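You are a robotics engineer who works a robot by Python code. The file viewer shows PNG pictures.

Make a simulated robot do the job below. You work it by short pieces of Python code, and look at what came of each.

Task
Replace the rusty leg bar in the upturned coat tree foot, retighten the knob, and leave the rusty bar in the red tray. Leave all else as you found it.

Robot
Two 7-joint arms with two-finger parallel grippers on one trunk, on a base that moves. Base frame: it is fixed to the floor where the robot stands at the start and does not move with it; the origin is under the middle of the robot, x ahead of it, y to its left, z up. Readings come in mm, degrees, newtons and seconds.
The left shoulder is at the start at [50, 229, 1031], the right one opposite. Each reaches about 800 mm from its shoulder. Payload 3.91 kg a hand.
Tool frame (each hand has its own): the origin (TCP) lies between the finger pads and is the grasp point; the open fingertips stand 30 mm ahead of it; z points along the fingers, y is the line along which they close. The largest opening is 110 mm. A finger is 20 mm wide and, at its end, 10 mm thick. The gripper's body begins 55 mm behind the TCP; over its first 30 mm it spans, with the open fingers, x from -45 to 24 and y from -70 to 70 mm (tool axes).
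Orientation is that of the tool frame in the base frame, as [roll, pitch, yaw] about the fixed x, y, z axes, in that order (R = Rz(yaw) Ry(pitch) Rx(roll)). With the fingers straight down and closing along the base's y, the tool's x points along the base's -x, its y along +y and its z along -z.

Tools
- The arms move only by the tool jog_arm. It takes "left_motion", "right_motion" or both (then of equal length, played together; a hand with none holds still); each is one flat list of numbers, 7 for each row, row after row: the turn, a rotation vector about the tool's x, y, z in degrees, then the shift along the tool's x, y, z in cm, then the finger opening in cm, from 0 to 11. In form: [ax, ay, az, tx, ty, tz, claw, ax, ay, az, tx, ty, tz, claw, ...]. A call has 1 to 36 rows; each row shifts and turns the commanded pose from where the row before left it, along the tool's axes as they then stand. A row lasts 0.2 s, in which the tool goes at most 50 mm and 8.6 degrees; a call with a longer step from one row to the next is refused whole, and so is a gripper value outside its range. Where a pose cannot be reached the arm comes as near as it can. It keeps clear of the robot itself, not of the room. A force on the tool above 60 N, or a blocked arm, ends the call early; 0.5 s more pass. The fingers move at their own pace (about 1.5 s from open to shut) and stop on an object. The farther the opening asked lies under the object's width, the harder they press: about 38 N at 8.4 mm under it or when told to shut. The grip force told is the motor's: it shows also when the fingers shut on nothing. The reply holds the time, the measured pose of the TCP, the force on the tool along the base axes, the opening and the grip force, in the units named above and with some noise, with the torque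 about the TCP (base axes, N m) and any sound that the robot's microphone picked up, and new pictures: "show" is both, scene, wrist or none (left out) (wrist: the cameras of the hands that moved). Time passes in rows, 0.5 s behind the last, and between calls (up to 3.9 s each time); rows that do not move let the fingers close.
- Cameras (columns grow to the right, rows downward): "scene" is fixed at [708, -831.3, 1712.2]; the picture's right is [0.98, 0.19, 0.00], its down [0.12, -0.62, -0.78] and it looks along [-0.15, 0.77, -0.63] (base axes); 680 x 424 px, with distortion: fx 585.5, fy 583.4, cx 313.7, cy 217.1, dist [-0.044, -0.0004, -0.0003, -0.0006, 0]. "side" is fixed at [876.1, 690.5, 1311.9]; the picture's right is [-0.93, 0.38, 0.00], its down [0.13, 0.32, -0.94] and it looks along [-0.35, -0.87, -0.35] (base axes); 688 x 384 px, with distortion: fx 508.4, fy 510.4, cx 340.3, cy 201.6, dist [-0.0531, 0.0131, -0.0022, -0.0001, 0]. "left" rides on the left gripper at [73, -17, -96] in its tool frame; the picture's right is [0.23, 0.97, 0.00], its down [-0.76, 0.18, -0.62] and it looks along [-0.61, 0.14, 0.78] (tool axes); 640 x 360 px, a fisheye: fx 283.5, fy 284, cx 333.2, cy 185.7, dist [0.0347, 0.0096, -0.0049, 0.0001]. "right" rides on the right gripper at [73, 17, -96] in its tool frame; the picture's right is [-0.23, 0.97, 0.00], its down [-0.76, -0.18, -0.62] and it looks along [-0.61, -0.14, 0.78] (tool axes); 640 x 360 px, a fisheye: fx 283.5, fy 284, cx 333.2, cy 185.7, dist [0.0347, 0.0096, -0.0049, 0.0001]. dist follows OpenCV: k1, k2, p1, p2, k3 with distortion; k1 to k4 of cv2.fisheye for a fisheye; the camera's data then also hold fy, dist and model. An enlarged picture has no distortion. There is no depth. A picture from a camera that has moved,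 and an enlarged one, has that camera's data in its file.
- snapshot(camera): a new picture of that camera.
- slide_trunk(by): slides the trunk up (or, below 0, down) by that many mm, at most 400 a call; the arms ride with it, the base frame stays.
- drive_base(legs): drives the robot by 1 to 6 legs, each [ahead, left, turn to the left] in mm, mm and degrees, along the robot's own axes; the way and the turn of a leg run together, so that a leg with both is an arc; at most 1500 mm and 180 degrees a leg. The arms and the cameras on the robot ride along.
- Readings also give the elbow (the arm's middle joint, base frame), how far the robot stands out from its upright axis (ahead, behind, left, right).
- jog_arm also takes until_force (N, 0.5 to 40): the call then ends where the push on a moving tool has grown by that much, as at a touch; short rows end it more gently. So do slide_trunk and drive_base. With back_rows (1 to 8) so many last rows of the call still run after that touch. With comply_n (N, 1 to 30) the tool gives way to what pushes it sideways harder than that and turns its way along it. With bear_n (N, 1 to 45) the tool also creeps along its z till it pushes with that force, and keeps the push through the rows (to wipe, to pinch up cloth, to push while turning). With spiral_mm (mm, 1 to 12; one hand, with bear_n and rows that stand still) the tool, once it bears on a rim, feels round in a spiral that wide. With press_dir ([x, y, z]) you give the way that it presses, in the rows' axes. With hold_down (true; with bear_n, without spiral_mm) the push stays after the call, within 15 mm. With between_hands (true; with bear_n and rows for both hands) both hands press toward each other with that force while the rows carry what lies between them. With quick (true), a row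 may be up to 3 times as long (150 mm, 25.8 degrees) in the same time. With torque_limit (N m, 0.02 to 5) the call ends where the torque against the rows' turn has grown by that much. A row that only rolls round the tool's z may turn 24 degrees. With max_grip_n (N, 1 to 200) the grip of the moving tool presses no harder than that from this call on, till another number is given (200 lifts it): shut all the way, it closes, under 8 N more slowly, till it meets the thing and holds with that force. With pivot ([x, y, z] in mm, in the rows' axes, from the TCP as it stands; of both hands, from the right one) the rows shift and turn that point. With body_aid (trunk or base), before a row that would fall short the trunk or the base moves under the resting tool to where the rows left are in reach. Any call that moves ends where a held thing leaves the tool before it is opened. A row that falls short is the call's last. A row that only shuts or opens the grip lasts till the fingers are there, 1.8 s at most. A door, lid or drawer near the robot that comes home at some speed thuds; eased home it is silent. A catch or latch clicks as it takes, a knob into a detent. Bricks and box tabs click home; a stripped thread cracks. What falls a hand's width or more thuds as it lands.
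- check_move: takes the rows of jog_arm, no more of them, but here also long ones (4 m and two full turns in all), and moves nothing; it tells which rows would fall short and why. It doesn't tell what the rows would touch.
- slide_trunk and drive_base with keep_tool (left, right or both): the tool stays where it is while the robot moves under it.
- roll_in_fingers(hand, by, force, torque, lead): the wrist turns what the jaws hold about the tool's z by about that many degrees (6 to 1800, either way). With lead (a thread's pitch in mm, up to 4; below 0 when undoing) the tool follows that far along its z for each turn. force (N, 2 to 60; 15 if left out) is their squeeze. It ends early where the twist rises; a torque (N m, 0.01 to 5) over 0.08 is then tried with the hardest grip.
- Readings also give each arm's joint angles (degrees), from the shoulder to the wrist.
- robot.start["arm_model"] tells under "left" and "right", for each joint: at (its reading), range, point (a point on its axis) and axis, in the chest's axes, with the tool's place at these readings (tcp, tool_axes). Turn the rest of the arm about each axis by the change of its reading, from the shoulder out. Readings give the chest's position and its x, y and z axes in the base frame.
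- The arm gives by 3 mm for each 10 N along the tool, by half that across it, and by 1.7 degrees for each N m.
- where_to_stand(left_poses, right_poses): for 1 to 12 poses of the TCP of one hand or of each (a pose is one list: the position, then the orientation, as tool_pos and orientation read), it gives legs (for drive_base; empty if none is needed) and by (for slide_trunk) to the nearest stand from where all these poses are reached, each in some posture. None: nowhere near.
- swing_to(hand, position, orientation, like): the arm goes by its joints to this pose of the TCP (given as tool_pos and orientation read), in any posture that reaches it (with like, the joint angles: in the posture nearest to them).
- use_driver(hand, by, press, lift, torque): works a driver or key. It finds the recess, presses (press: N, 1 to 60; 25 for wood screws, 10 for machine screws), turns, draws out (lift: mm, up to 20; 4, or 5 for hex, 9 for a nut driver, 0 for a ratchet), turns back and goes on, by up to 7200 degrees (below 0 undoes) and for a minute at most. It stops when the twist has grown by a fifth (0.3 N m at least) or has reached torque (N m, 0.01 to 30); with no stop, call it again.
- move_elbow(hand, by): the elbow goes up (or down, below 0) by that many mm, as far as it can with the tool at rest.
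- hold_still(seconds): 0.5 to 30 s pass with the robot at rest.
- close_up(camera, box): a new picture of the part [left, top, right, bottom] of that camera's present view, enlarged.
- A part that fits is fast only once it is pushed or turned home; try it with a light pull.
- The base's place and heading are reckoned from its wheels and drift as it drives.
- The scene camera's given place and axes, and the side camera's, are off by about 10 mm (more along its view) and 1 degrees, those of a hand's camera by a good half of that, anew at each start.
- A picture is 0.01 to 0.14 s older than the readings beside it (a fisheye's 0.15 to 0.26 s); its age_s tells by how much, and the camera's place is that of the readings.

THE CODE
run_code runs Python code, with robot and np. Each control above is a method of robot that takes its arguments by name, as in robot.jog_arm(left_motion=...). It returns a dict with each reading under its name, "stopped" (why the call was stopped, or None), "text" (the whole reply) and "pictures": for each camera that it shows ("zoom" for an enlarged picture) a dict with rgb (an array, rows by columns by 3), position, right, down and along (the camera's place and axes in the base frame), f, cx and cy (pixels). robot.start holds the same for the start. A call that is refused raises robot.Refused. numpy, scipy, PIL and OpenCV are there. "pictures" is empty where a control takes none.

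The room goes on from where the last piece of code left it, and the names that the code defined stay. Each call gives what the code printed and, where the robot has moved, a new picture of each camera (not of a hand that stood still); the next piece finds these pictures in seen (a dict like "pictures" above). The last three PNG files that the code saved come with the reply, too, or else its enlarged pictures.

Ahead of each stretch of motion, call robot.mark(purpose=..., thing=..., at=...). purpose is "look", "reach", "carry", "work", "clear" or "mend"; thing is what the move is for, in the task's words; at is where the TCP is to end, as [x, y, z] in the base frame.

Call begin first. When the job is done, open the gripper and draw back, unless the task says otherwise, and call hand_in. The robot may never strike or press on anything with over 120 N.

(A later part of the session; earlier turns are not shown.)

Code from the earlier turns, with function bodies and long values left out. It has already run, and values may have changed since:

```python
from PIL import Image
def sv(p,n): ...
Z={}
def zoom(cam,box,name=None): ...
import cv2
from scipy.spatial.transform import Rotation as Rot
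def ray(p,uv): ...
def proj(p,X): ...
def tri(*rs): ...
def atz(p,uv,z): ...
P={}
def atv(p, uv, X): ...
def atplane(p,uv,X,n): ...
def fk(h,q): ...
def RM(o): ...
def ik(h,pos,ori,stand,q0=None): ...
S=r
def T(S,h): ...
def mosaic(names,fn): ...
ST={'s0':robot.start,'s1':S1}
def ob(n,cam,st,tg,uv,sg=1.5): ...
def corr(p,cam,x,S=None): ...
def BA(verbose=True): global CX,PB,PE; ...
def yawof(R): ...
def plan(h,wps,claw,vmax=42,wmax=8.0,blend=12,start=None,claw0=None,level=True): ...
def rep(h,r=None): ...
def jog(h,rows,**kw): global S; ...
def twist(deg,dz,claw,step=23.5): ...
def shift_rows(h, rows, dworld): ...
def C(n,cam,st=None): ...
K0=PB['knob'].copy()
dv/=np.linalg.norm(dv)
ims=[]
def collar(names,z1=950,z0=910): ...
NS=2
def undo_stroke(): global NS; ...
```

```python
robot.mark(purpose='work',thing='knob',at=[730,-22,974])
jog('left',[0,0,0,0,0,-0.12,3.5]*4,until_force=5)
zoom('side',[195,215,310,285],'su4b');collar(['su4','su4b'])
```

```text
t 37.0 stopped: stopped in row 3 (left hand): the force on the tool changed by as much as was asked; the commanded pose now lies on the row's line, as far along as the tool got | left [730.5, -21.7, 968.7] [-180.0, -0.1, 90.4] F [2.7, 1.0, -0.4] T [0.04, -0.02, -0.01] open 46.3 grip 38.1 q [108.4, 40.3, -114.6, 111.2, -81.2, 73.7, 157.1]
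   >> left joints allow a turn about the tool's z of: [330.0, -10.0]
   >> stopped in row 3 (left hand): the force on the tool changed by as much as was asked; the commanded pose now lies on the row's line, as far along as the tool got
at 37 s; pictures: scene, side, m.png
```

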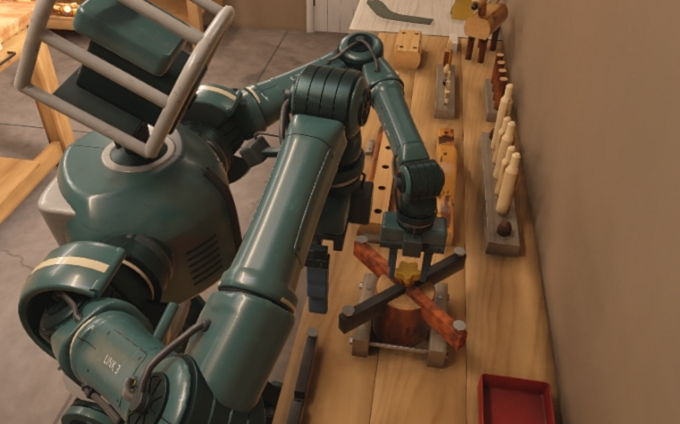

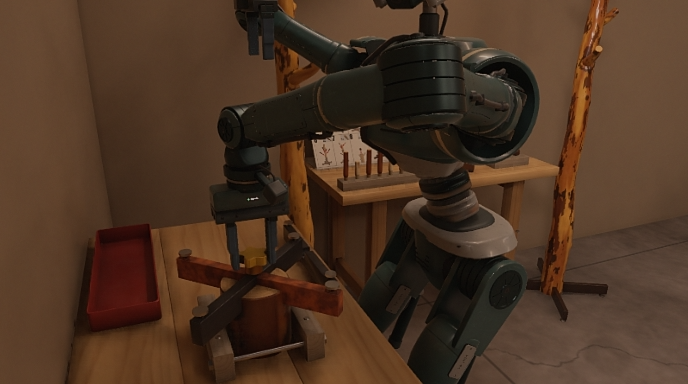

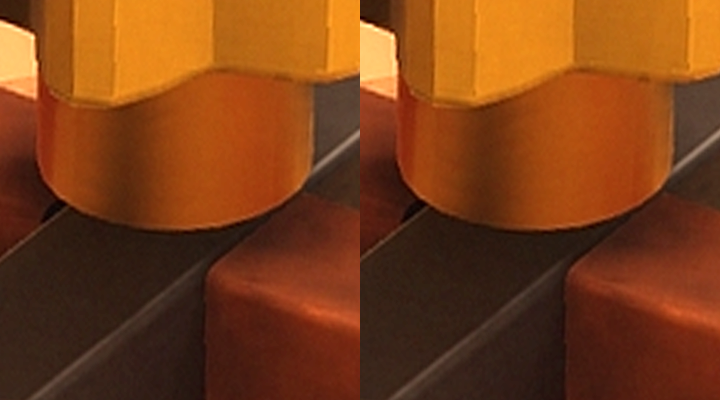

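```python
def undo_stroke(down):
    global NS
    robot.mark(purpose='work',thing='knob',at=[729,-23,965+1.1*(NS+1)])
    tw=np.array(twist(-324,-1.4,3.5)).reshape(-1,7);tw[-3:,5]-=0.075
    jog('left',[0,0,0,0,0,0,5.9]+twist(324,down,5.9)+[0,0,0,0,0,0,3.5]+list(tw.ravel()));NS+=1
    zoom('side',[195,215,310,285],'su%d'%NS)
undo_stroke(0.8);collar(['su3','su4','su5'])
```

```text
t 44.5 stopped: None | left [730.0, -23.2, 970.8] [179.7, -0.4, 90.5] F [2.5, 0.6, -0.7] T [0.03, -0.07, -0.01] open 46.3 grip 38.2 q [108.1, 40.6, -114.0, 111.5, -81.7, 74.3, 157.4]
   >> left joints allow a turn about the tool's z of: [330.0, -10.0]
at 44 s; pictures: scene, side, m.png
```

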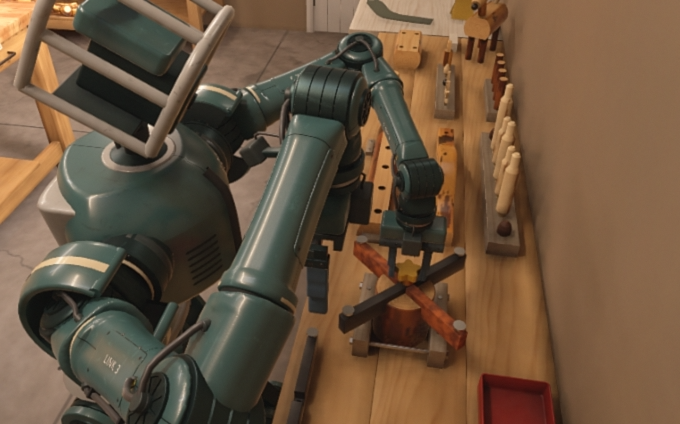

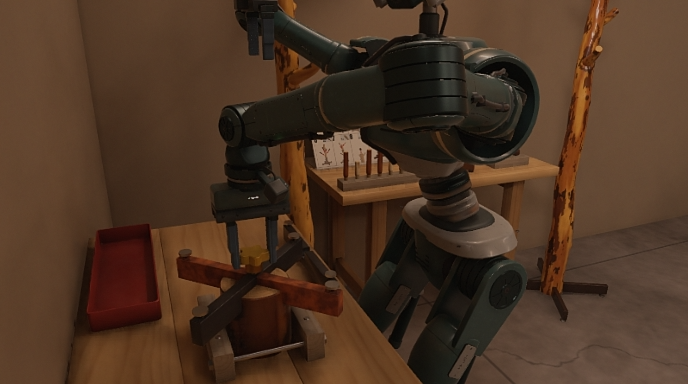

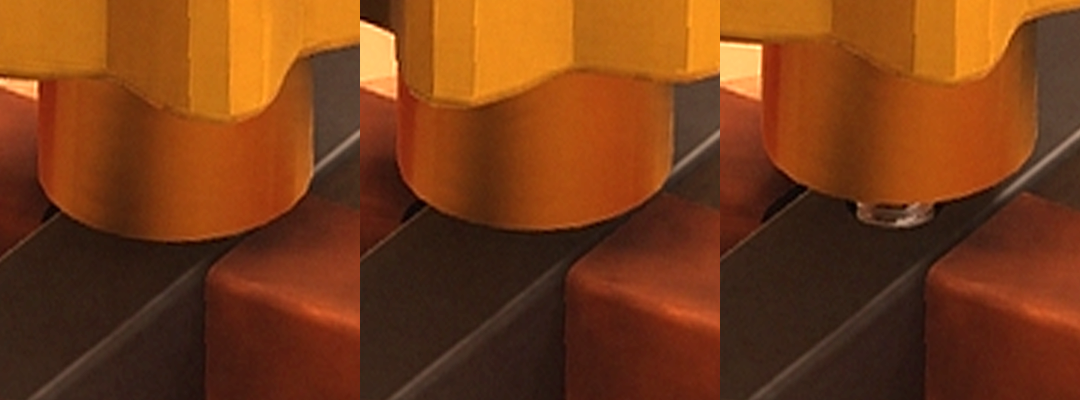

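```python
ST['kfree']=S;zoom('left',[230,80,430,250],'lk');zoom('scene',[355,225,465,300],'sck')
robot.mark(purpose='carry',thing='knob',at=[730.5,-22.5,1025])
jog('left',plan('left',[(730.3,-23.0,1025,90.5)],3.5,vmax=9),until_force=8);ST['kup']=S
zoom('side',[195,190,310,285],'si_kup');zoom('scene',[355,215,465,300],'sc_kup');zoom('left',[230,30,430,200],'l_kup');
```

```text
t 47.2 stopped: None | left [728.3, -23.4, 1026.3] [-179.7, 0.2, 90.4] F [0.0, -0.5, 0.0] T [-0.03, 0.02, -0.02] open 46.3 grip 38.0 q [113.0, 41.6, -109.7, 110.6, -75.0, 80.5, 155.2]
   >> left joints allow a turn about the tool's z of: [330.0, -20.0]
at 47 s; pictures: scene, left, side, 076_zoom.png, 077_zoom.png, 078_zoom.png
```

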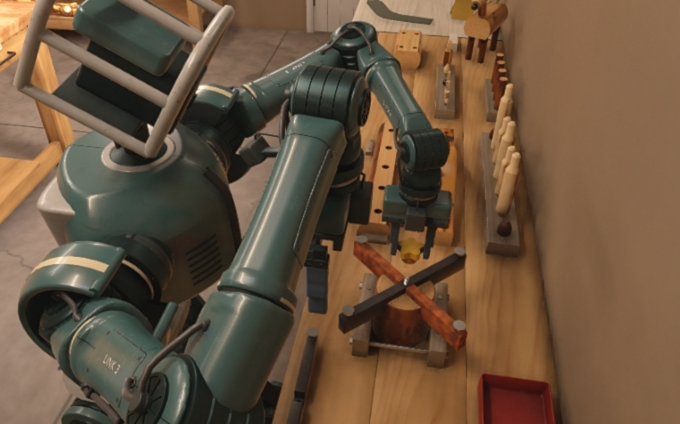

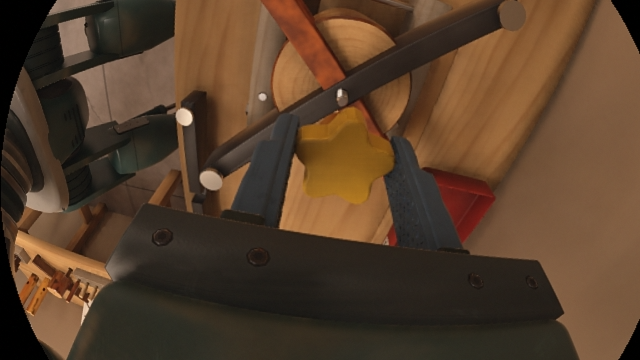

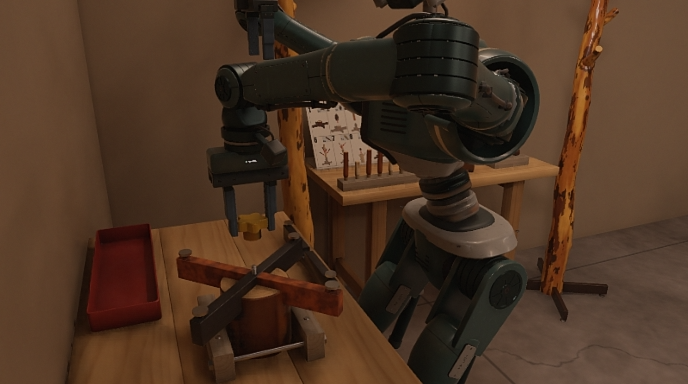

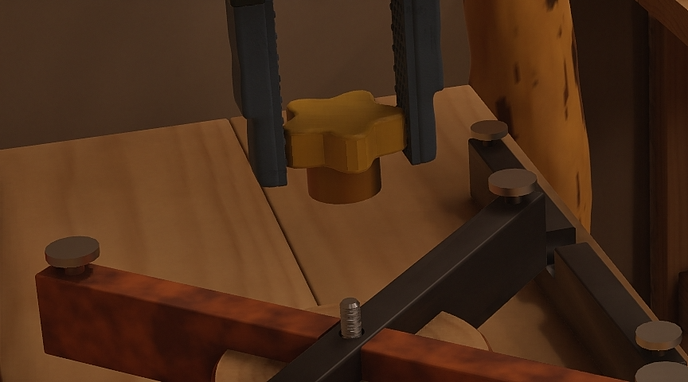

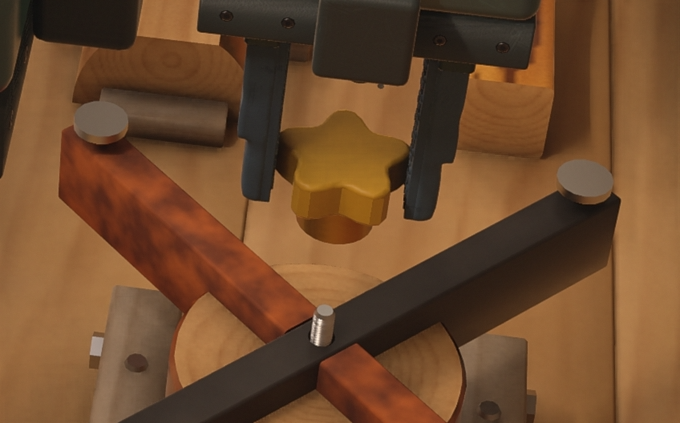

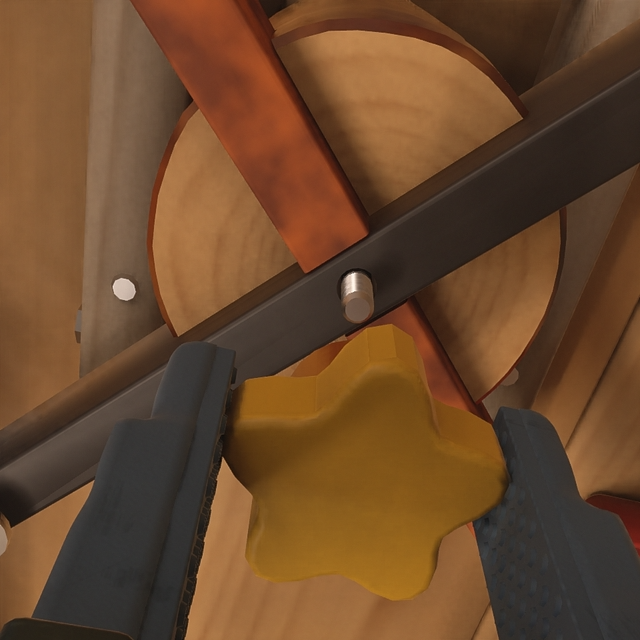

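```python
def both(l,r):
    n=max(len(l),len(r))//7
    l=list(l)+[0,0,0,0,0,0,l[-1]]*(n-len(l)//7);r=list(r)+[0,0,0,0,0,0,r[-1]]*(n-len(r)//7);return l,r
def u(a): return np.array([np.cos(np.radians(a)),np.sin(np.radians(a)),0])
print('stud top',tri(ray(C('si_kup','side'),(350,301)),ray(C('sc_kup','scene'),(324,311)),ray(C('l_kup','left'),(359,310))))
HUB=np.array([728.6,-23.4,0]);OFF=23.5
g=HUB-OFF*u(44.8)
l,r=both(plan('left',[(630,215,1080,90.5)],3.5),plan('right',[(g[0],g[1]-10,1050,48),(g[0],g[1],990,44.8)],4.2))
ck=robot.check_move(left_motion=l,right_motion=r);print(len(l)//7,ck['text'])
if ck['text'].startswith('every row'):
    robot.mark(purpose='reach',thing='black leg bar',at=[g[0],g[1],990])
    S=robot.jog_arm(left_motion=l,right_motion=r);rep('left');rep('right');ST['s5']=S
    zoom('right',[240,20,440,200],'r5');zoom('side',[200,215,315,290],'si5r');zoom('scene',[355,225,465,300],'sc5r');
```

```text
stud top (array([728.95, -23.21, 936.7 ]), [0.6, 0.7, 1.0])
21 every row is in reach
t 51.8 stopped: None | left [631.1, 217.0, 1078.6] [-179.7, 0.2, 90.4] F [0.0, 0.3, -0.3] T [-0.01, 0.02, 0.07] open 46.3 grip 38.4 q [126.5, 89.2, -106.9, 120.9, -78.9, 106.6, 123.6]
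   >> left joints allow a turn about the tool's z of: [290.0, -40.0]
   >> right joints allow a turn about the tool's z of: [100.0, -210.0]
t 51.8 stopped: None | right [710.4, -37.9, 990.6] [-179.9, 0.0, 44.8] F [0.0, -1.1, -0.2] T [-0.02, -0.01, -0.04] open 41.8 grip 0.2 q [111.9, -15.0, -114.2, 73.0, -59.0, 70.0, 33.0]
   >> left joints allow a turn about the tool's z of: [290.0, -40.0]
   >> right joints allow a turn about the tool's z of: [100.0, -210.0]
at 52 s; pictures: scene, right, left, side, 082_zoom.png, 083_zoom.png, 084_zoom.png
```

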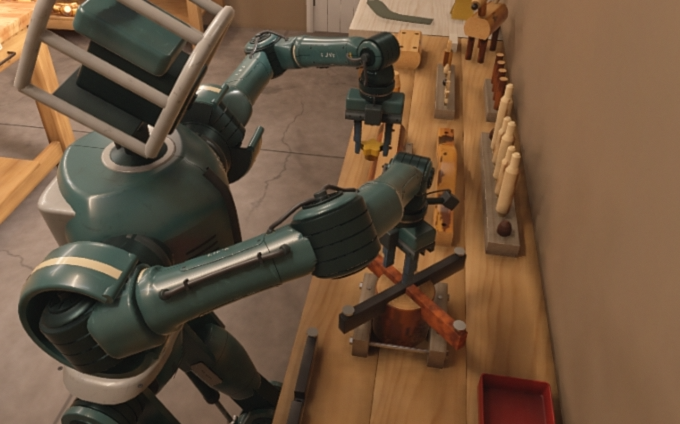

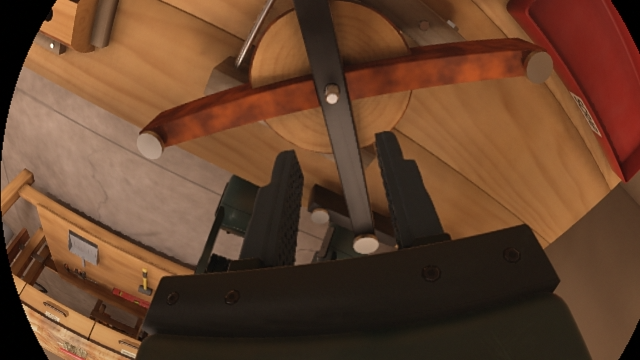

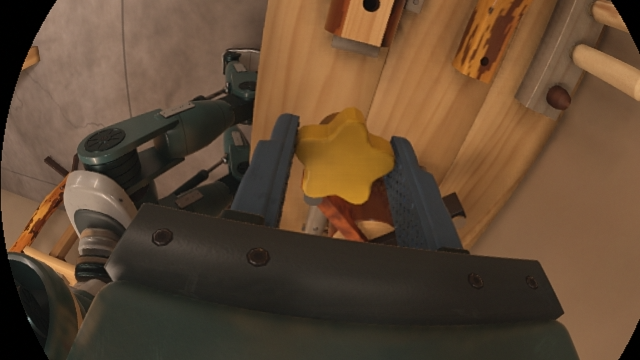

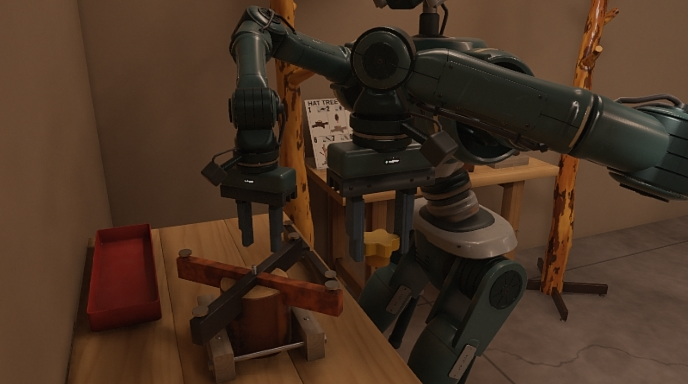

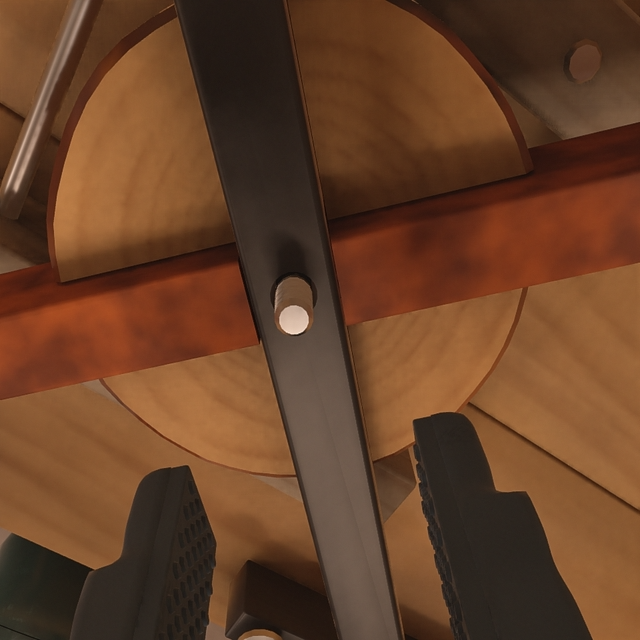

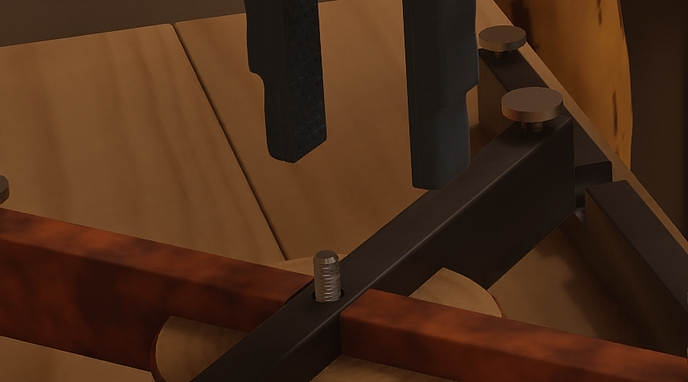

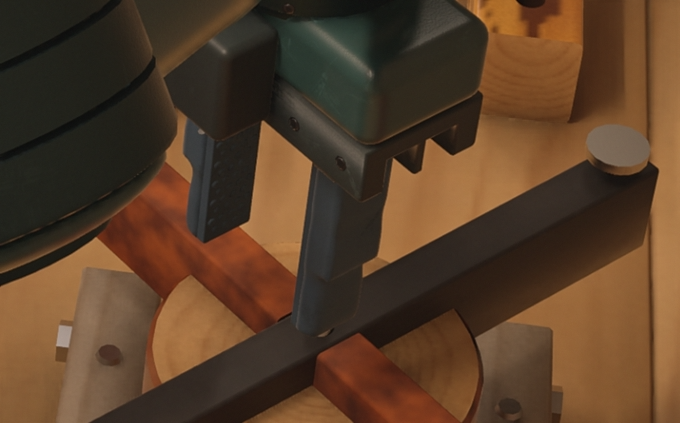

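```python
zoom('right',[120,115,180,175],'r5a');zoom('right',[508,37,568,97],'r5b');zoom('right',[305,195,385,270],'r5c');
```

```text
at 52 s; pictures: 086_zoom.png, 087_zoom.png, 088_zoom.png
```

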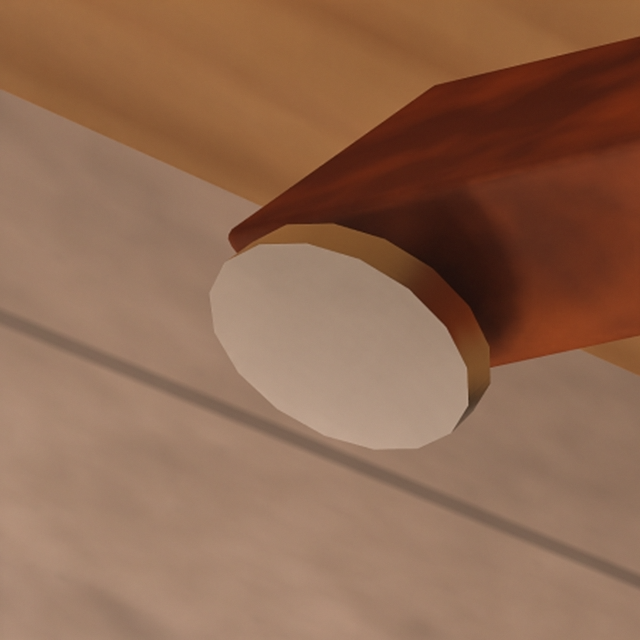

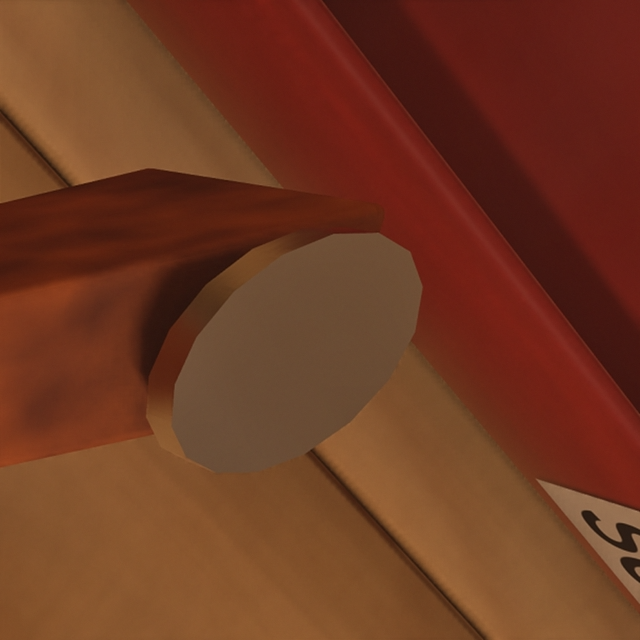

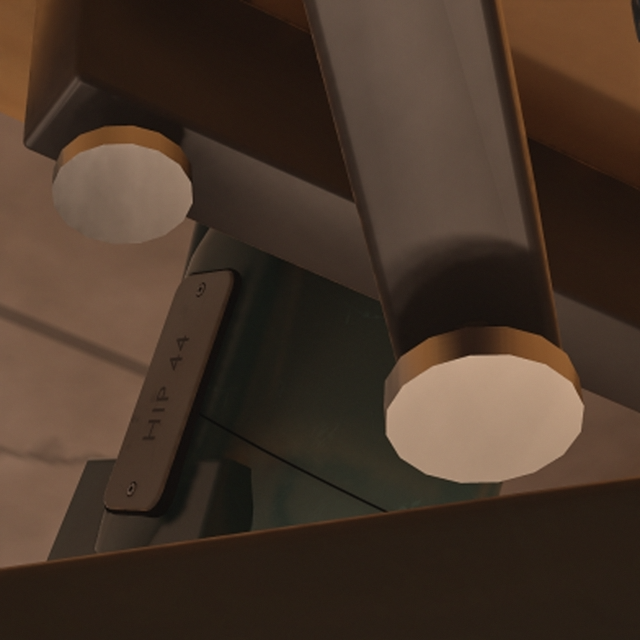

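```python
ob('r5a','right','s5','rA',(337,349),4);ob('r5b','right','s5','rB',(300,355),4);ob('r5c','right','s5','bB',(484,420),3);ob('r5c','right','s5','sA',(123,194),3)
P['stud']=np.array([729,-23,936.7])
ob('r5','right','s5','stud',(293,320));ob('si5r','side','s5','stud',(326,253));ob('sc_kup','scene','kup','stud',(324,311));ob('l_kup','left','kup','stud',(359,310))
w=41.9/2+.6
for tg,uv in [((10,-w,30),(189,464)),((-10,-w,30),(217,545)),((10,w,30),(413,420))]: ob('r5','right','s5',('right',tg),uv,2.5)
for tg,uv in [((10,w,30),(294,164)),((-10,w,30),(328,139))]: ob('si5r','side','s5',('right',tg),uv,2)
for tg,uv in [((-10,-w,30),(203,244)),((10,-w,30),(250,222))]: ob('sc5r','scene','s5',('right',tg),uv,2)
BA();print(PE[('s5','right')])
q=C('r5','right');qs=C('si5r','side');qc=C('sc5r','scene')
print('hub corner',tri(ray(q,(529,173)),ray(qs,(170,316))))
p,R=T(S,'right')
for uv in [(174,0),(260,343),(335,639),(286,0),(345,325),(404,639)]: print(R.T@(atz(q,uv,922)-p))
print('stud in tool',R.T@(atz(q,(293,320),PB['stud'][2])-p))
print('hole',atz(q,(271,293),922.5),atz(q,(316,293),922.5))
```

```text
r1 knob [0.63 2.53]
lfa ('left', (10, -55.6, 30)) [-1.56 -6.51]
rfa ('right', (10, -55.6, 30)) [ -1.48 -16.21]
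rfa ('right', (-10, -55.6, 30)) [  1.54 -13.28]
rfb ('right', (10, 55.6, 30)) [ -2.43 -16.44]
rfb ('right', (-10, 55.6, 30)) [ -2.76 -15.12]
l2b bA [2.75 4.04]
l2 ('left', (10, -35.6, 30)) [4.07 1.99]
si2 ('left', (-10, -35.6, 30)) [-2.5  -0.48]
si2 ('left', (10, 35.6, 30)) [ 1.21 -3.25]
r5a rA [-1.65  6.29]
r5 stud [-0.21  1.93]
si5r stud [-1.06  2.26]
sc_kup stud [ 1.96 -1.04]
r5 ('right', (10, -21.55, 30)) [0.65 5.26]
r5 ('right', (-10, -21.55, 30)) [1.68 4.26]
r5 ('right', (10, 21.55, 30)) [-1.42  4.78]
si5r ('right', (10, 21.55, 30)) [ 0.67 -5.58]
si5r ('right', (-10, 21.55, 30)) [ 0.69 -5.15]
sc5r ('right', (-10, -21.55, 30)) [-2.78  0.6 ]
sc5r ('right', (10, -21.55, 30)) [-2.65 -1.48]
cost 77.43988047104425 base [ 2.4  -3.23  0.  ]
scene [-0.32  0.18 -0.3  -3.97 21.46 -5.07]
side [ 0.01  0.12 -0.03 -2.99  3.79  0.62]
left [ 0.27 -0.39  0.36 -1.98 -2.87 -1.95]
right [-0.33 -0.05 -0.47  8.29 -3.14 -3.21]
bA [825.62  73.13 933.34] [0.55 0.54 0.58]
bB [ 632.55 -118.36  933.53] [0.45 0.49 0.54]
knob [728.87 -22.82 953.94] [0.42 0.43 0.67]
rA [633.77  73.9  933.42] [0.54 0.52 0.55]
rB [ 824.98 -119.36  933.72] [0.45 0.54 0.54]
sA [ 566.57 -108.01  847.95] [0.59 0.61 0.77]
sB [ 568.72 -379.86  847.96] [0.9  0.94 0.8 ]
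stud [729.59 -22.66 937.28] [0.4  0.45 0.62]
r [729.38 -22.73 933.57] 271.8647712354177 134.69598503779056
b [729.09 -22.62 933.44] 271.9225542489801 44.764164791415965
s [ 567.65 -243.94  847.95] 271.8608765613138 90.45326195139148
[-0.    0.05  0.04 -0.29 -0.86 -0.23]
hub corner (array([774.45, -52.85, 909.71]), [0.1, 0.1])
[79.98 -6.26 68.61]
[16.18 -7.12 68.61]
[-78.18  -8.17  68.61]
[75.69 12.8  68.58]
[16.03 12.25 68.58]
[-82.81  11.93  68.58]
stud in tool [25.49  2.55 53.32]
hole [727.89 -17.59 922.5 ] [733.01 -25.8  922.5 ]
at 52 s; pictures: none, as the robot has not moved
```

```python
NOM={'left':np.array([73,-17,-96.]),'right':np.array([73,17,-96.])}
for n,st,h in [('l_spare','s0','left'),('l1','s1','left'),('l2','s2','left'),('l3','s3','left'),('lk','kfree','left'),('l_kup','kup','left'),('r_spare','s0','right'),('r1','s1','right'),('r5','s5','right')]:
    p,R=T(ST[st],h);a,Rf,_=fk(h,ST[st][h+'_joint angles'])
    print(n,p,Z[n]['position']-R@NOM[h],'cam in tool',R.T@(Z[n]['position']-p),'fk',a+ST[st]['chest position'],ST[st]['chest position'])
for h in('left','right'):
    p,R=T(ST['s0'],h);print(R.T@(robot.start['pictures'][h]['position']-p))
for n,y in [('l4',135),('l5',90.9),('l6',90.6)]: print(n,Z[n]['position']-RM([180,0,y])@NOM['left'])
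```

```text
l_spare [ 476.9  228.8 1142.6] [ 477.74  228.6  1141.56] cam in tool [ 72.16 -17.21 -94.96] fk [ 476.99  228.94 1143.22] [0.5, 0.1, 1031.4]
l1 [ 783.6   47.4 1282.7] [ 784.27   47.47 1282.06] cam in tool [ 72.33 -16.93 -95.36] fk [ 783.46   46.83 1281.78] [307.1, -182.1, 1170.9]
l2 [ 727.8  -24.1 1004.6] [ 726.86  -24.   1005.1 ] cam in tool [ 73.64 -17.69 -96.5 ] fk [ 727.81  -24.46 1005.34] [308.1, -183.0, 1172.5]
l3 [728.5 -22.6 964. ] [728.83 -22.7  962.13] cam in tool [ 72.72 -16.79 -94.13] fk [728.61 -22.61 962.14] [308.5, -181.9, 1170.2]
lk [730.  -23.2 970.8] [729.03 -22.47 969.38] cam in tool [ 73.73 -17.97 -94.58] fk [729.18 -22.04 969.98] [308.6, -181.9, 1170.2]
l_kup [ 728.3  -23.4 1026.3] [ 728.31  -21.72 1024.37] cam in tool [ 74.69 -16.97 -94.07] fk [ 728.83  -22.2  1025.14] [308.4, -182.1, 1170.2]
r_spare [ 320.5 -147.6 1120. ] [ 321.27 -147.4  1119.13] cam in tool [ 72.23  17.2  -95.13] fk [ 320.52 -148.15 1120.1 ] [0.5, 0.1, 1031.4]
r1 [ 625.9 -329.2 1259.4] [ 627.17 -328.   1260.33] cam in tool [ 71.73  18.2  -96.93] fk [ 627.16 -329.96 1258.02] [307.1, -182.1, 1170.9]
r5 [710.4 -37.9 990.6] [712.9  -37.36 990.73] cam in tool [ 75.16  18.38 -96.13] fk [711.18 -37.48 990.88] [308.1, -181.6, 1171.6]
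[ 72.16 -17.21 -94.96]
[ 72.23  17.2  -95.13]
l4 [727.94 -22.3  962.5 ]
l5 [729.94 -22.32 963.2 ]
l6 [729.06 -22.52 966.4 ]
at 52 s; pictures: none, as the robot has not moved
```

```python
CH=np.array([308.3,-182.1,1170.9])
def T(S,h):
    p=np.array(S[h+'_tool_pos'],float);R=RM(S[h+'_orientation'])
    if S['time_s']>6: p=0.4*p+0.6*(fk(h,S[h+'_joint angles'])[0]+CH)
    return p,R
def corr(p,cam,x,S=None):
    q=dict(p);dR=Rot.from_rotvec(np.radians(x[:3])).as_matrix();dt=x[3:6]
    if cam in('left','right'):
        if '_T'+cam not in S: S['_T'+cam]=T(S,cam)
        t,R=S['_T'+cam];dR=R@dR@R.T;q['position']=t+R@(NOM[cam]+dt)
    else: q['position']=np.array(p['position'])+dt
    for k in('right','down','along'): q[k]=dR@np.array(p[k])
    return q
BA();print(PE[('s5','right')],T(S,'right')[0])
q=C('r5','right');qs=C('si5r','side');qc=C('sc5r','scene')
print('hub corner',tri(ray(q,(529,173)),ray(qs,(170,316))), tri(ray(q,(59,282)),ray(C('si_rA','side'),(211,77))))
print('hub corner',tri(ray(C('l_kup','left','kup'),(523,120)),ray(C('sc_knob','scene'),(482,210))))
p,R=T(S,'right')
for uv in [(174,0),(260,343),(335,639),(286,0),(345,325),(404,639)]: print(R.T@(atz(q,uv,922)-p))
print('stud in tool',R.T@(atz(q,(293,320),PB['stud'][2])-p))
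```

```text
r1 knob [0.73 2.73]
l1 rB [ 2.02 -0.59]
l2b bA [3.83 4.31]
si2 ('left', (10, 35.6, 30)) [ 1.78 -2.8 ]
si2 bB [0.47 1.83]
r5 ('right', (10, 21.55, 30)) [-2.68 -4.4 ]
si5r ('right', (10, 21.55, 30)) [-1.16 -3.05]
si5r ('right', (-10, 21.55, 30)) [-1.05 -2.63]
cost 47.763024472132415 base [ 1.3  -2.57 -0.04]
scene [-0.3   0.25 -0.35 -3.8  22.98 -7.21]
side [-0.01  0.18 -0.06 -2.68  1.74 -0.43]
left [ 0.32 -0.39  0.4  -1.94 -3.06 -1.93]
right [-0.33 -0.07 -0.34  8.66 -1.64 -3.48]
bA [825.32  72.16 933.62] [0.55 0.54 0.58]
bB [ 632.56 -118.61  933.96] [0.45 0.49 0.54]
knob [728.7  -23.42 954.24] [0.42 0.43 0.67]
rA [633.87  73.   933.81] [0.54 0.52 0.55]
rB [ 824.37 -120.01  934.03] [0.45 0.54 0.54]
sA [ 566.82 -108.18  848.83] [0.59 0.6  0.77]
sB [ 568.7  -379.39  848.87] [0.9  0.94 0.8 ]
stud [729.28 -23.53 937.72] [0.4  0.45 0.62]
r [729.12 -23.5  933.92] 271.1844407578299 134.62498226330933
b [728.94 -23.22 933.79] 271.1964764810909 44.702476310295744
s [ 567.76 -243.78  848.85] 271.21598686923056 90.39798649450371
[ 0.02 -0.01  0.08 -0.26 -0.53 -0.14] [710.99 -37.95 990.35]
hub corner (array([773.85, -54.37, 909.46]), [0.1, 0.1]) (array([700.19,  21.42, 910.6 ]), [0.0, 0.0])
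hub corner (array([769.31,  18.93, 895.49]), [6.0, 6.0])
[78.19 -6.11 68.36]
[14.42 -7.12 68.36]
[-79.91  -8.39  68.36]
[73.85 12.92 68.32]
[14.23 12.24 68.32]
[-84.59  11.7   68.33]
stud in tool [23.88  2.6  52.62]
at 52 s; pictures: none, as the robot has not moved
```

```python
p,R=T(S,'right');g=p+R@[1.4,2.5,0]
robot.mark(purpose='reach',thing='black leg bar',at=[g[0],g[1],942])
rows=plan('right',[(g[0],g[1],962,44.55),(g[0],g[1],942,44.55)],3.0,vmax=18,claw0=4.2,blend=4)
jog('right',rows)
if abs(S['right_ft_force'][2])<3:
    jog('right',[0,0,0,0,0,0,0]*3);ST['bgrip']=S
zoom('right',[240,70,440,250],'r_bg');zoom('side',[200,215,315,290],'si_bg');
```

```text
t 53.2 stopped: None | right [713.7, -39.9, 941.5] [-179.9, 0.2, 44.2] F [-0.4, 0.4, 1.0] T [-0.03, -0.04, 0.0] open 30.2 grip 0.0 q [106.9, -16.2, -118.1, 72.2, -61.9, 65.9, 33.8]
   >> right joints allow a turn about the tool's z of: [110.0, -210.0]
t 54.5 stopped: None | right [713.4, -39.5, 941.4] [-179.9, 0.3, 44.3] F [-2.2, 0.5, 0.3] T [0.08, -0.1, 0.11] open 18.5 grip 37.8 q [106.9, -16.2, -118.0, 72.2, -61.9, 65.9, 33.6]
   >> left_mean force: [-0.12, -0.19, -0.73]
   >> right_mean force: [-0.53, 0.67, 0.19]
   >> right joints allow a turn about the tool's z of: [110.0, -210.0]
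at 55 s; pictures: scene, right, side, 091_zoom.png, 092_zoom.png
```

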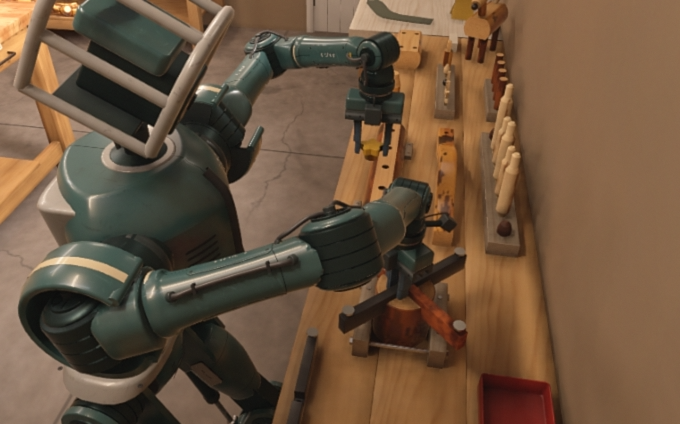

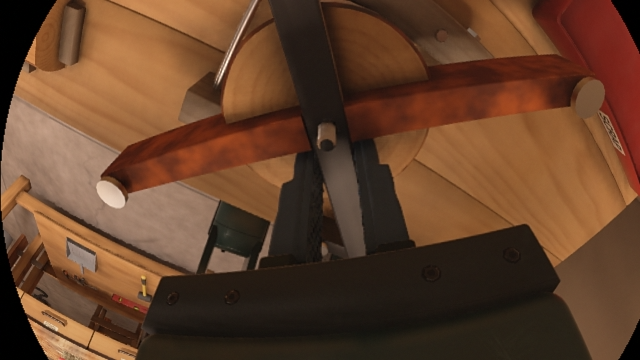

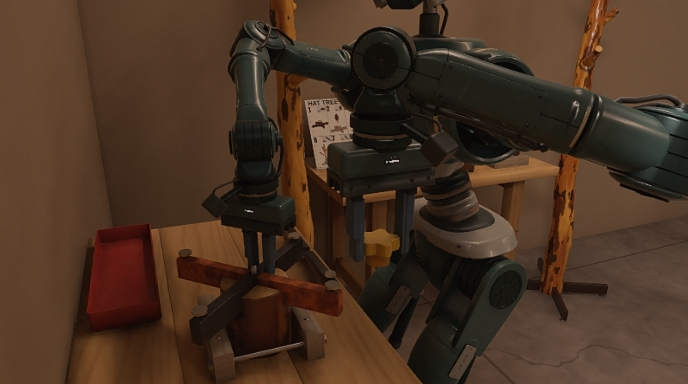

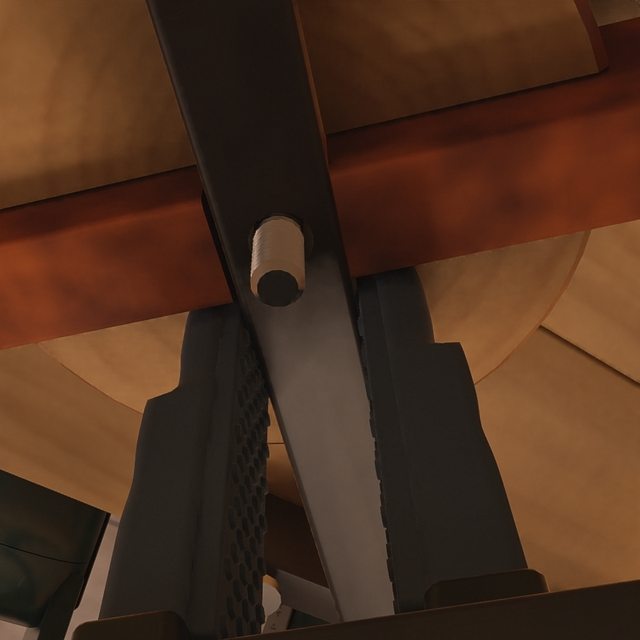

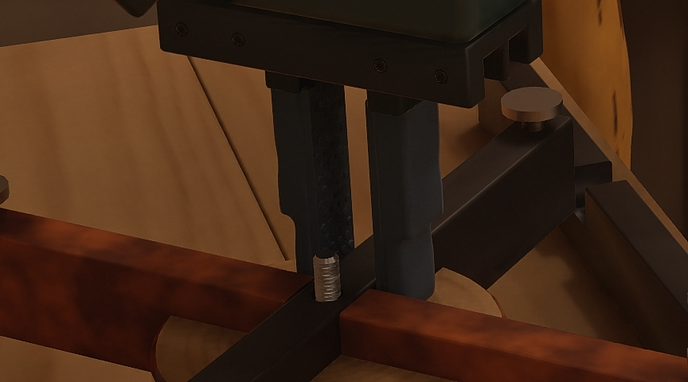

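```python
pb,Rb=T(S,'right');print(pb)
robot.mark(purpose='carry',thing='black leg bar',at=[pb[0],pb[1],pb[2]+60])
jog('right',plan('right',[(pb[0],pb[1],pb[2]+60,yawof(Rb))],0,vmax=5,level=False),until_force=25);ST['bup']=S
zoom('right',[240,70,440,250],'r_bup');zoom('side',[170,180,350,330],'si_bup');zoom('scene',[320,215,490,350],'sc_bup');
```

```text
[713.82 -39.79 942.04]
t 57.8 stopped: None | right [715.9, -39.6, 1001.2] [179.9, 0.2, 44.3] F [-0.3, -1.0, -4.2] T [-0.06, 0.08, -0.01] open 18.5 grip 37.9 q [112.5, -14.5, -113.1, 72.4, -58.9, 71.8, 32.8]
   >> right joints allow a turn about the tool's z of: [120.0, -210.0]
at 58 s; pictures: scene, right, side, 095_zoom.png, 096_zoom.png, 097_zoom.png
```

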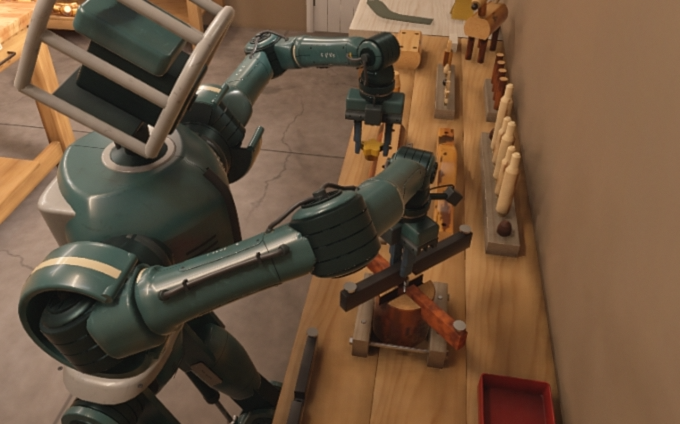

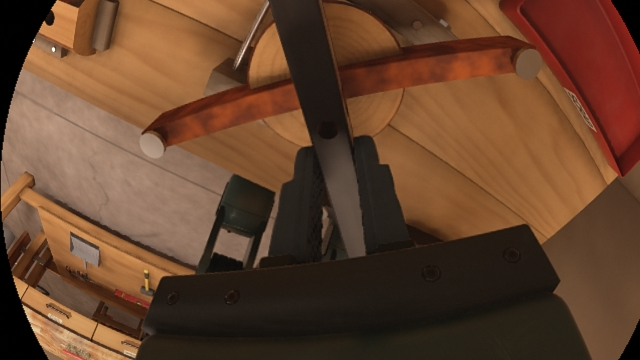

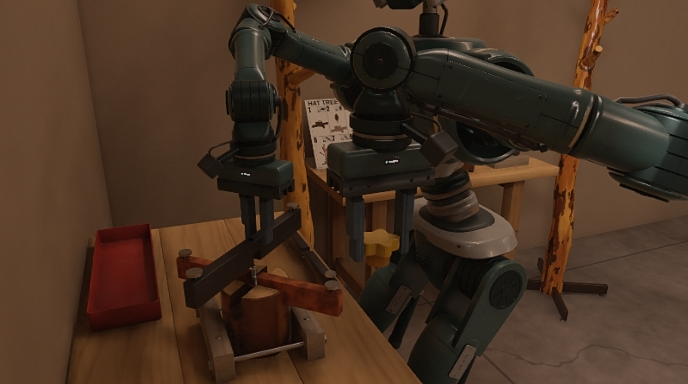

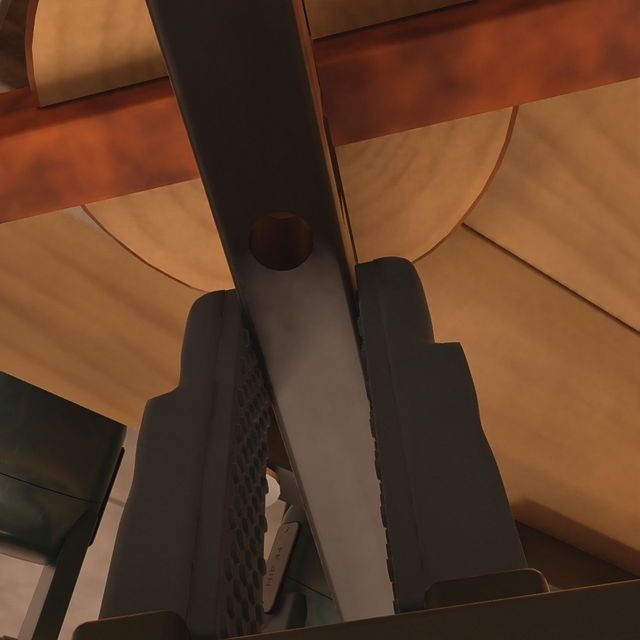

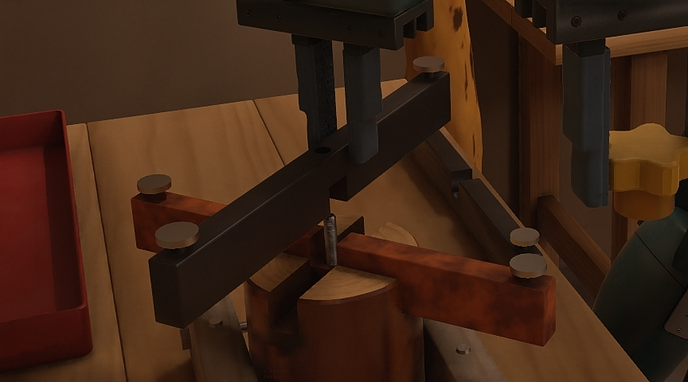

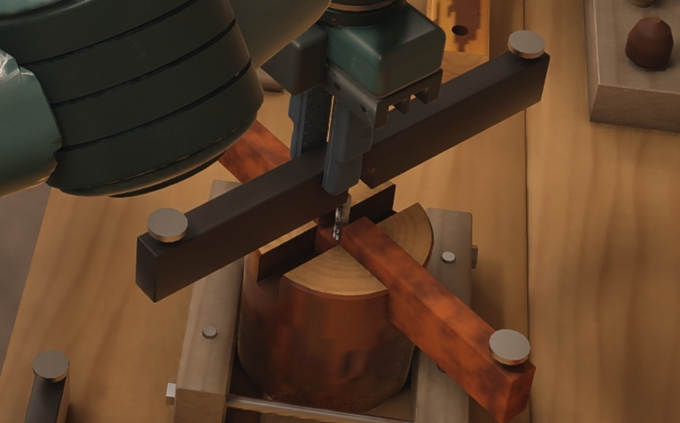

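```python
zoom('side',[200,215,315,290],'si_bup2');zoom('scene',[355,235,465,310],'sc_bup2')
yb=yawof(Rb);PK=np.array([715,-325.])
robot.mark(purpose='carry',thing='black leg bar',at=[PK[0],PK[1],857])
rows=plan('right',[(714,-48,1022,yb),(PK[0],PK[1]+25,1018,yb),(PK[0],PK[1],960,yb),(PK[0],PK[1],865,yb)],0,vmax=34)
ck=robot.check_move(right_motion=rows);print(ck['text'])
if ck['text'].startswith('every row'):
    jog('right',rows)
    if not S['stopped']: jog('right',[0,0,0,0,0,0.2,0]*7,until_force=5)
ST['bpark']=S
zoom('right',[240,70,440,250],'r_bp');zoom('scene',[330,350,480,424],'sc_bp');
```

```text
every row is in reach
t 61.2 stopped: None | right [715.9, -325.4, 861.5] [-179.7, 0.2, 44.3] F [0.4, 0.0, -3.9] T [-0.07, 0.08, -0.03] open 18.5 grip 37.5 q [100.9, 32.5, -126.6, 109.0, -90.6, 58.1, 29.3]
   >> right joints allow a turn about the tool's z of: [140.0, -200.0]
t 62.9 stopped: stopped in row 6 (right hand): the force on the tool changed by as much as was asked; the commanded pose now lies on the row's line, as far along as the tool got | right [716.5, -325.1, 856.0] [-179.7, 0.3, 44.3] F [-0.1, 0.4, -2.4] T [-0.14, 0.1, -0.03] open 18.5 grip 38.3 q [100.1, 32.2, -126.8, 108.4, -91.2, 57.7, 29.2]
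   >> right joints allow a turn about the tool's z of: [140.0, -200.0]
   >> stopped in row 6 (right hand): the force on the tool changed by as much as was asked; the commanded pose now lies on the row's line, as far along as the tool got
at 63 s; pictures: scene, right, side, 100_zoom.png, 104_zoom.png, 105_zoom.png
```

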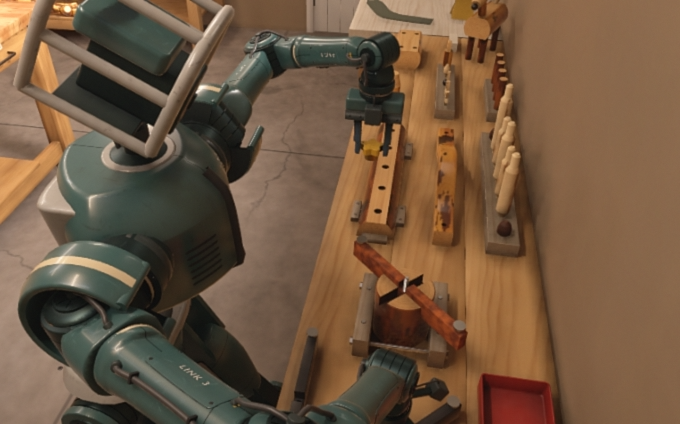

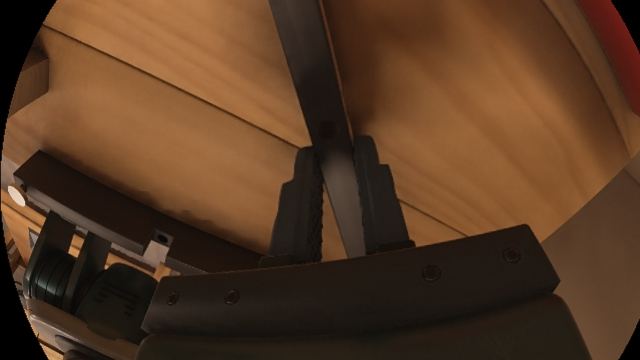

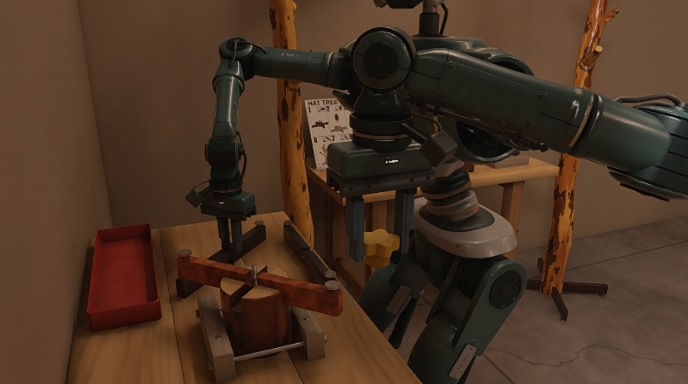

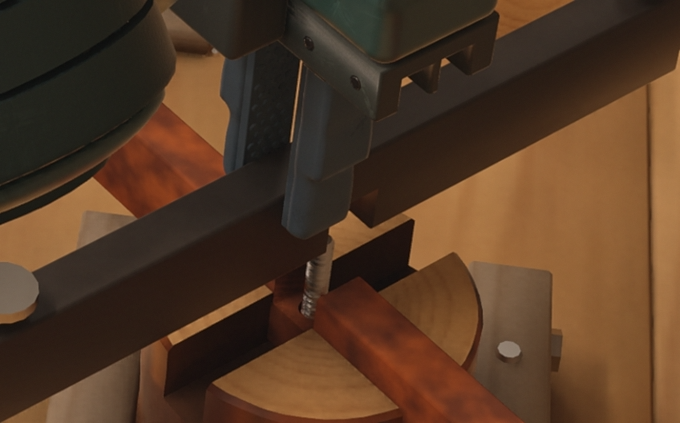

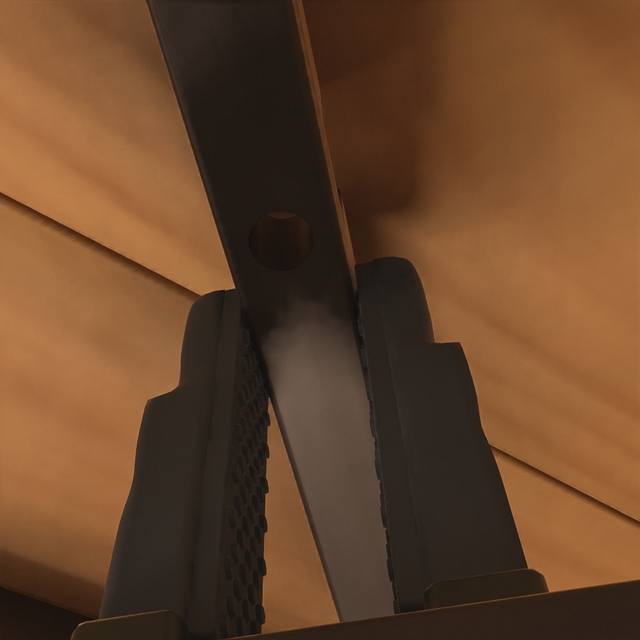

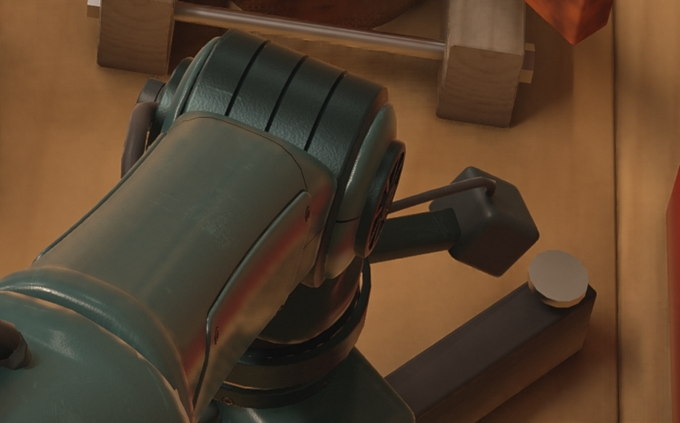

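```python
ppk,Rpk=T(S,'right');print(ppk)
HUB=np.array([729.5,-23.8,0]);g=HUB-22.5*u(134.5)
robot.mark(purpose='clear',thing='black leg bar',at=[ppk[0],ppk[1],900])
jog('right',[0,0,0,0,0,0.04,0]+[0,0,0,0,0,0,3.8])
zoom('right',[240,70,440,250],'r_bp2')
robot.mark(purpose='reach',thing='rusty leg bar',at=[g[0],g[1],975])
rows=plan('right',[(ppk[0],ppk[1],905,yb),(730,-230,1010,80),(g[0],g[1]-5,1010,132),(g[0],g[1],975,134.5)],3.8,vmax=36,blend=9)
ck=robot.check_move(right_motion=rows);print(ck['text'])
if ck['text'].startswith('every row'):
    jog('right',rows);ST['s6']=S
    zoom('right',[240,20,440,200],'r6');zoom('side',[200,215,315,290],'si6r');zoom('scene',[355,235,465,310],'sc6r');
```

```text
[ 716.18 -325.16  855.8 ]
t 63.5 stopped: None | right [716.0, -324.0, 856.8] [179.9, -0.1, 44.4] F [-0.4, -0.2, 0.1] T [0.02, 0.01, -0.01] open 37.6 grip 0.1 q [100.1, 32.1, -126.9, 108.8, -91.9, 57.4, 30.0]
   >> right joints allow a turn about the tool's z of: [140.0, -200.0]
every row is in reach
t 67.1 stopped: None | right [744.3, -41.9, 976.7] [-180.0, 0.0, 134.4] F [0.2, 0.2, -0.6] T [0.02, 0.04, 0.01] open 37.6 grip 0.1 q [99.6, -12.4, -103.9, 66.3, -74.8, 79.5, -58.4]
   >> right joints allow a turn about the tool's z of: [240.0, -110.0]
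at 67 s; pictures: scene, right, side, 111_zoom.png, 112_zoom.png, 113_zoom.png
```

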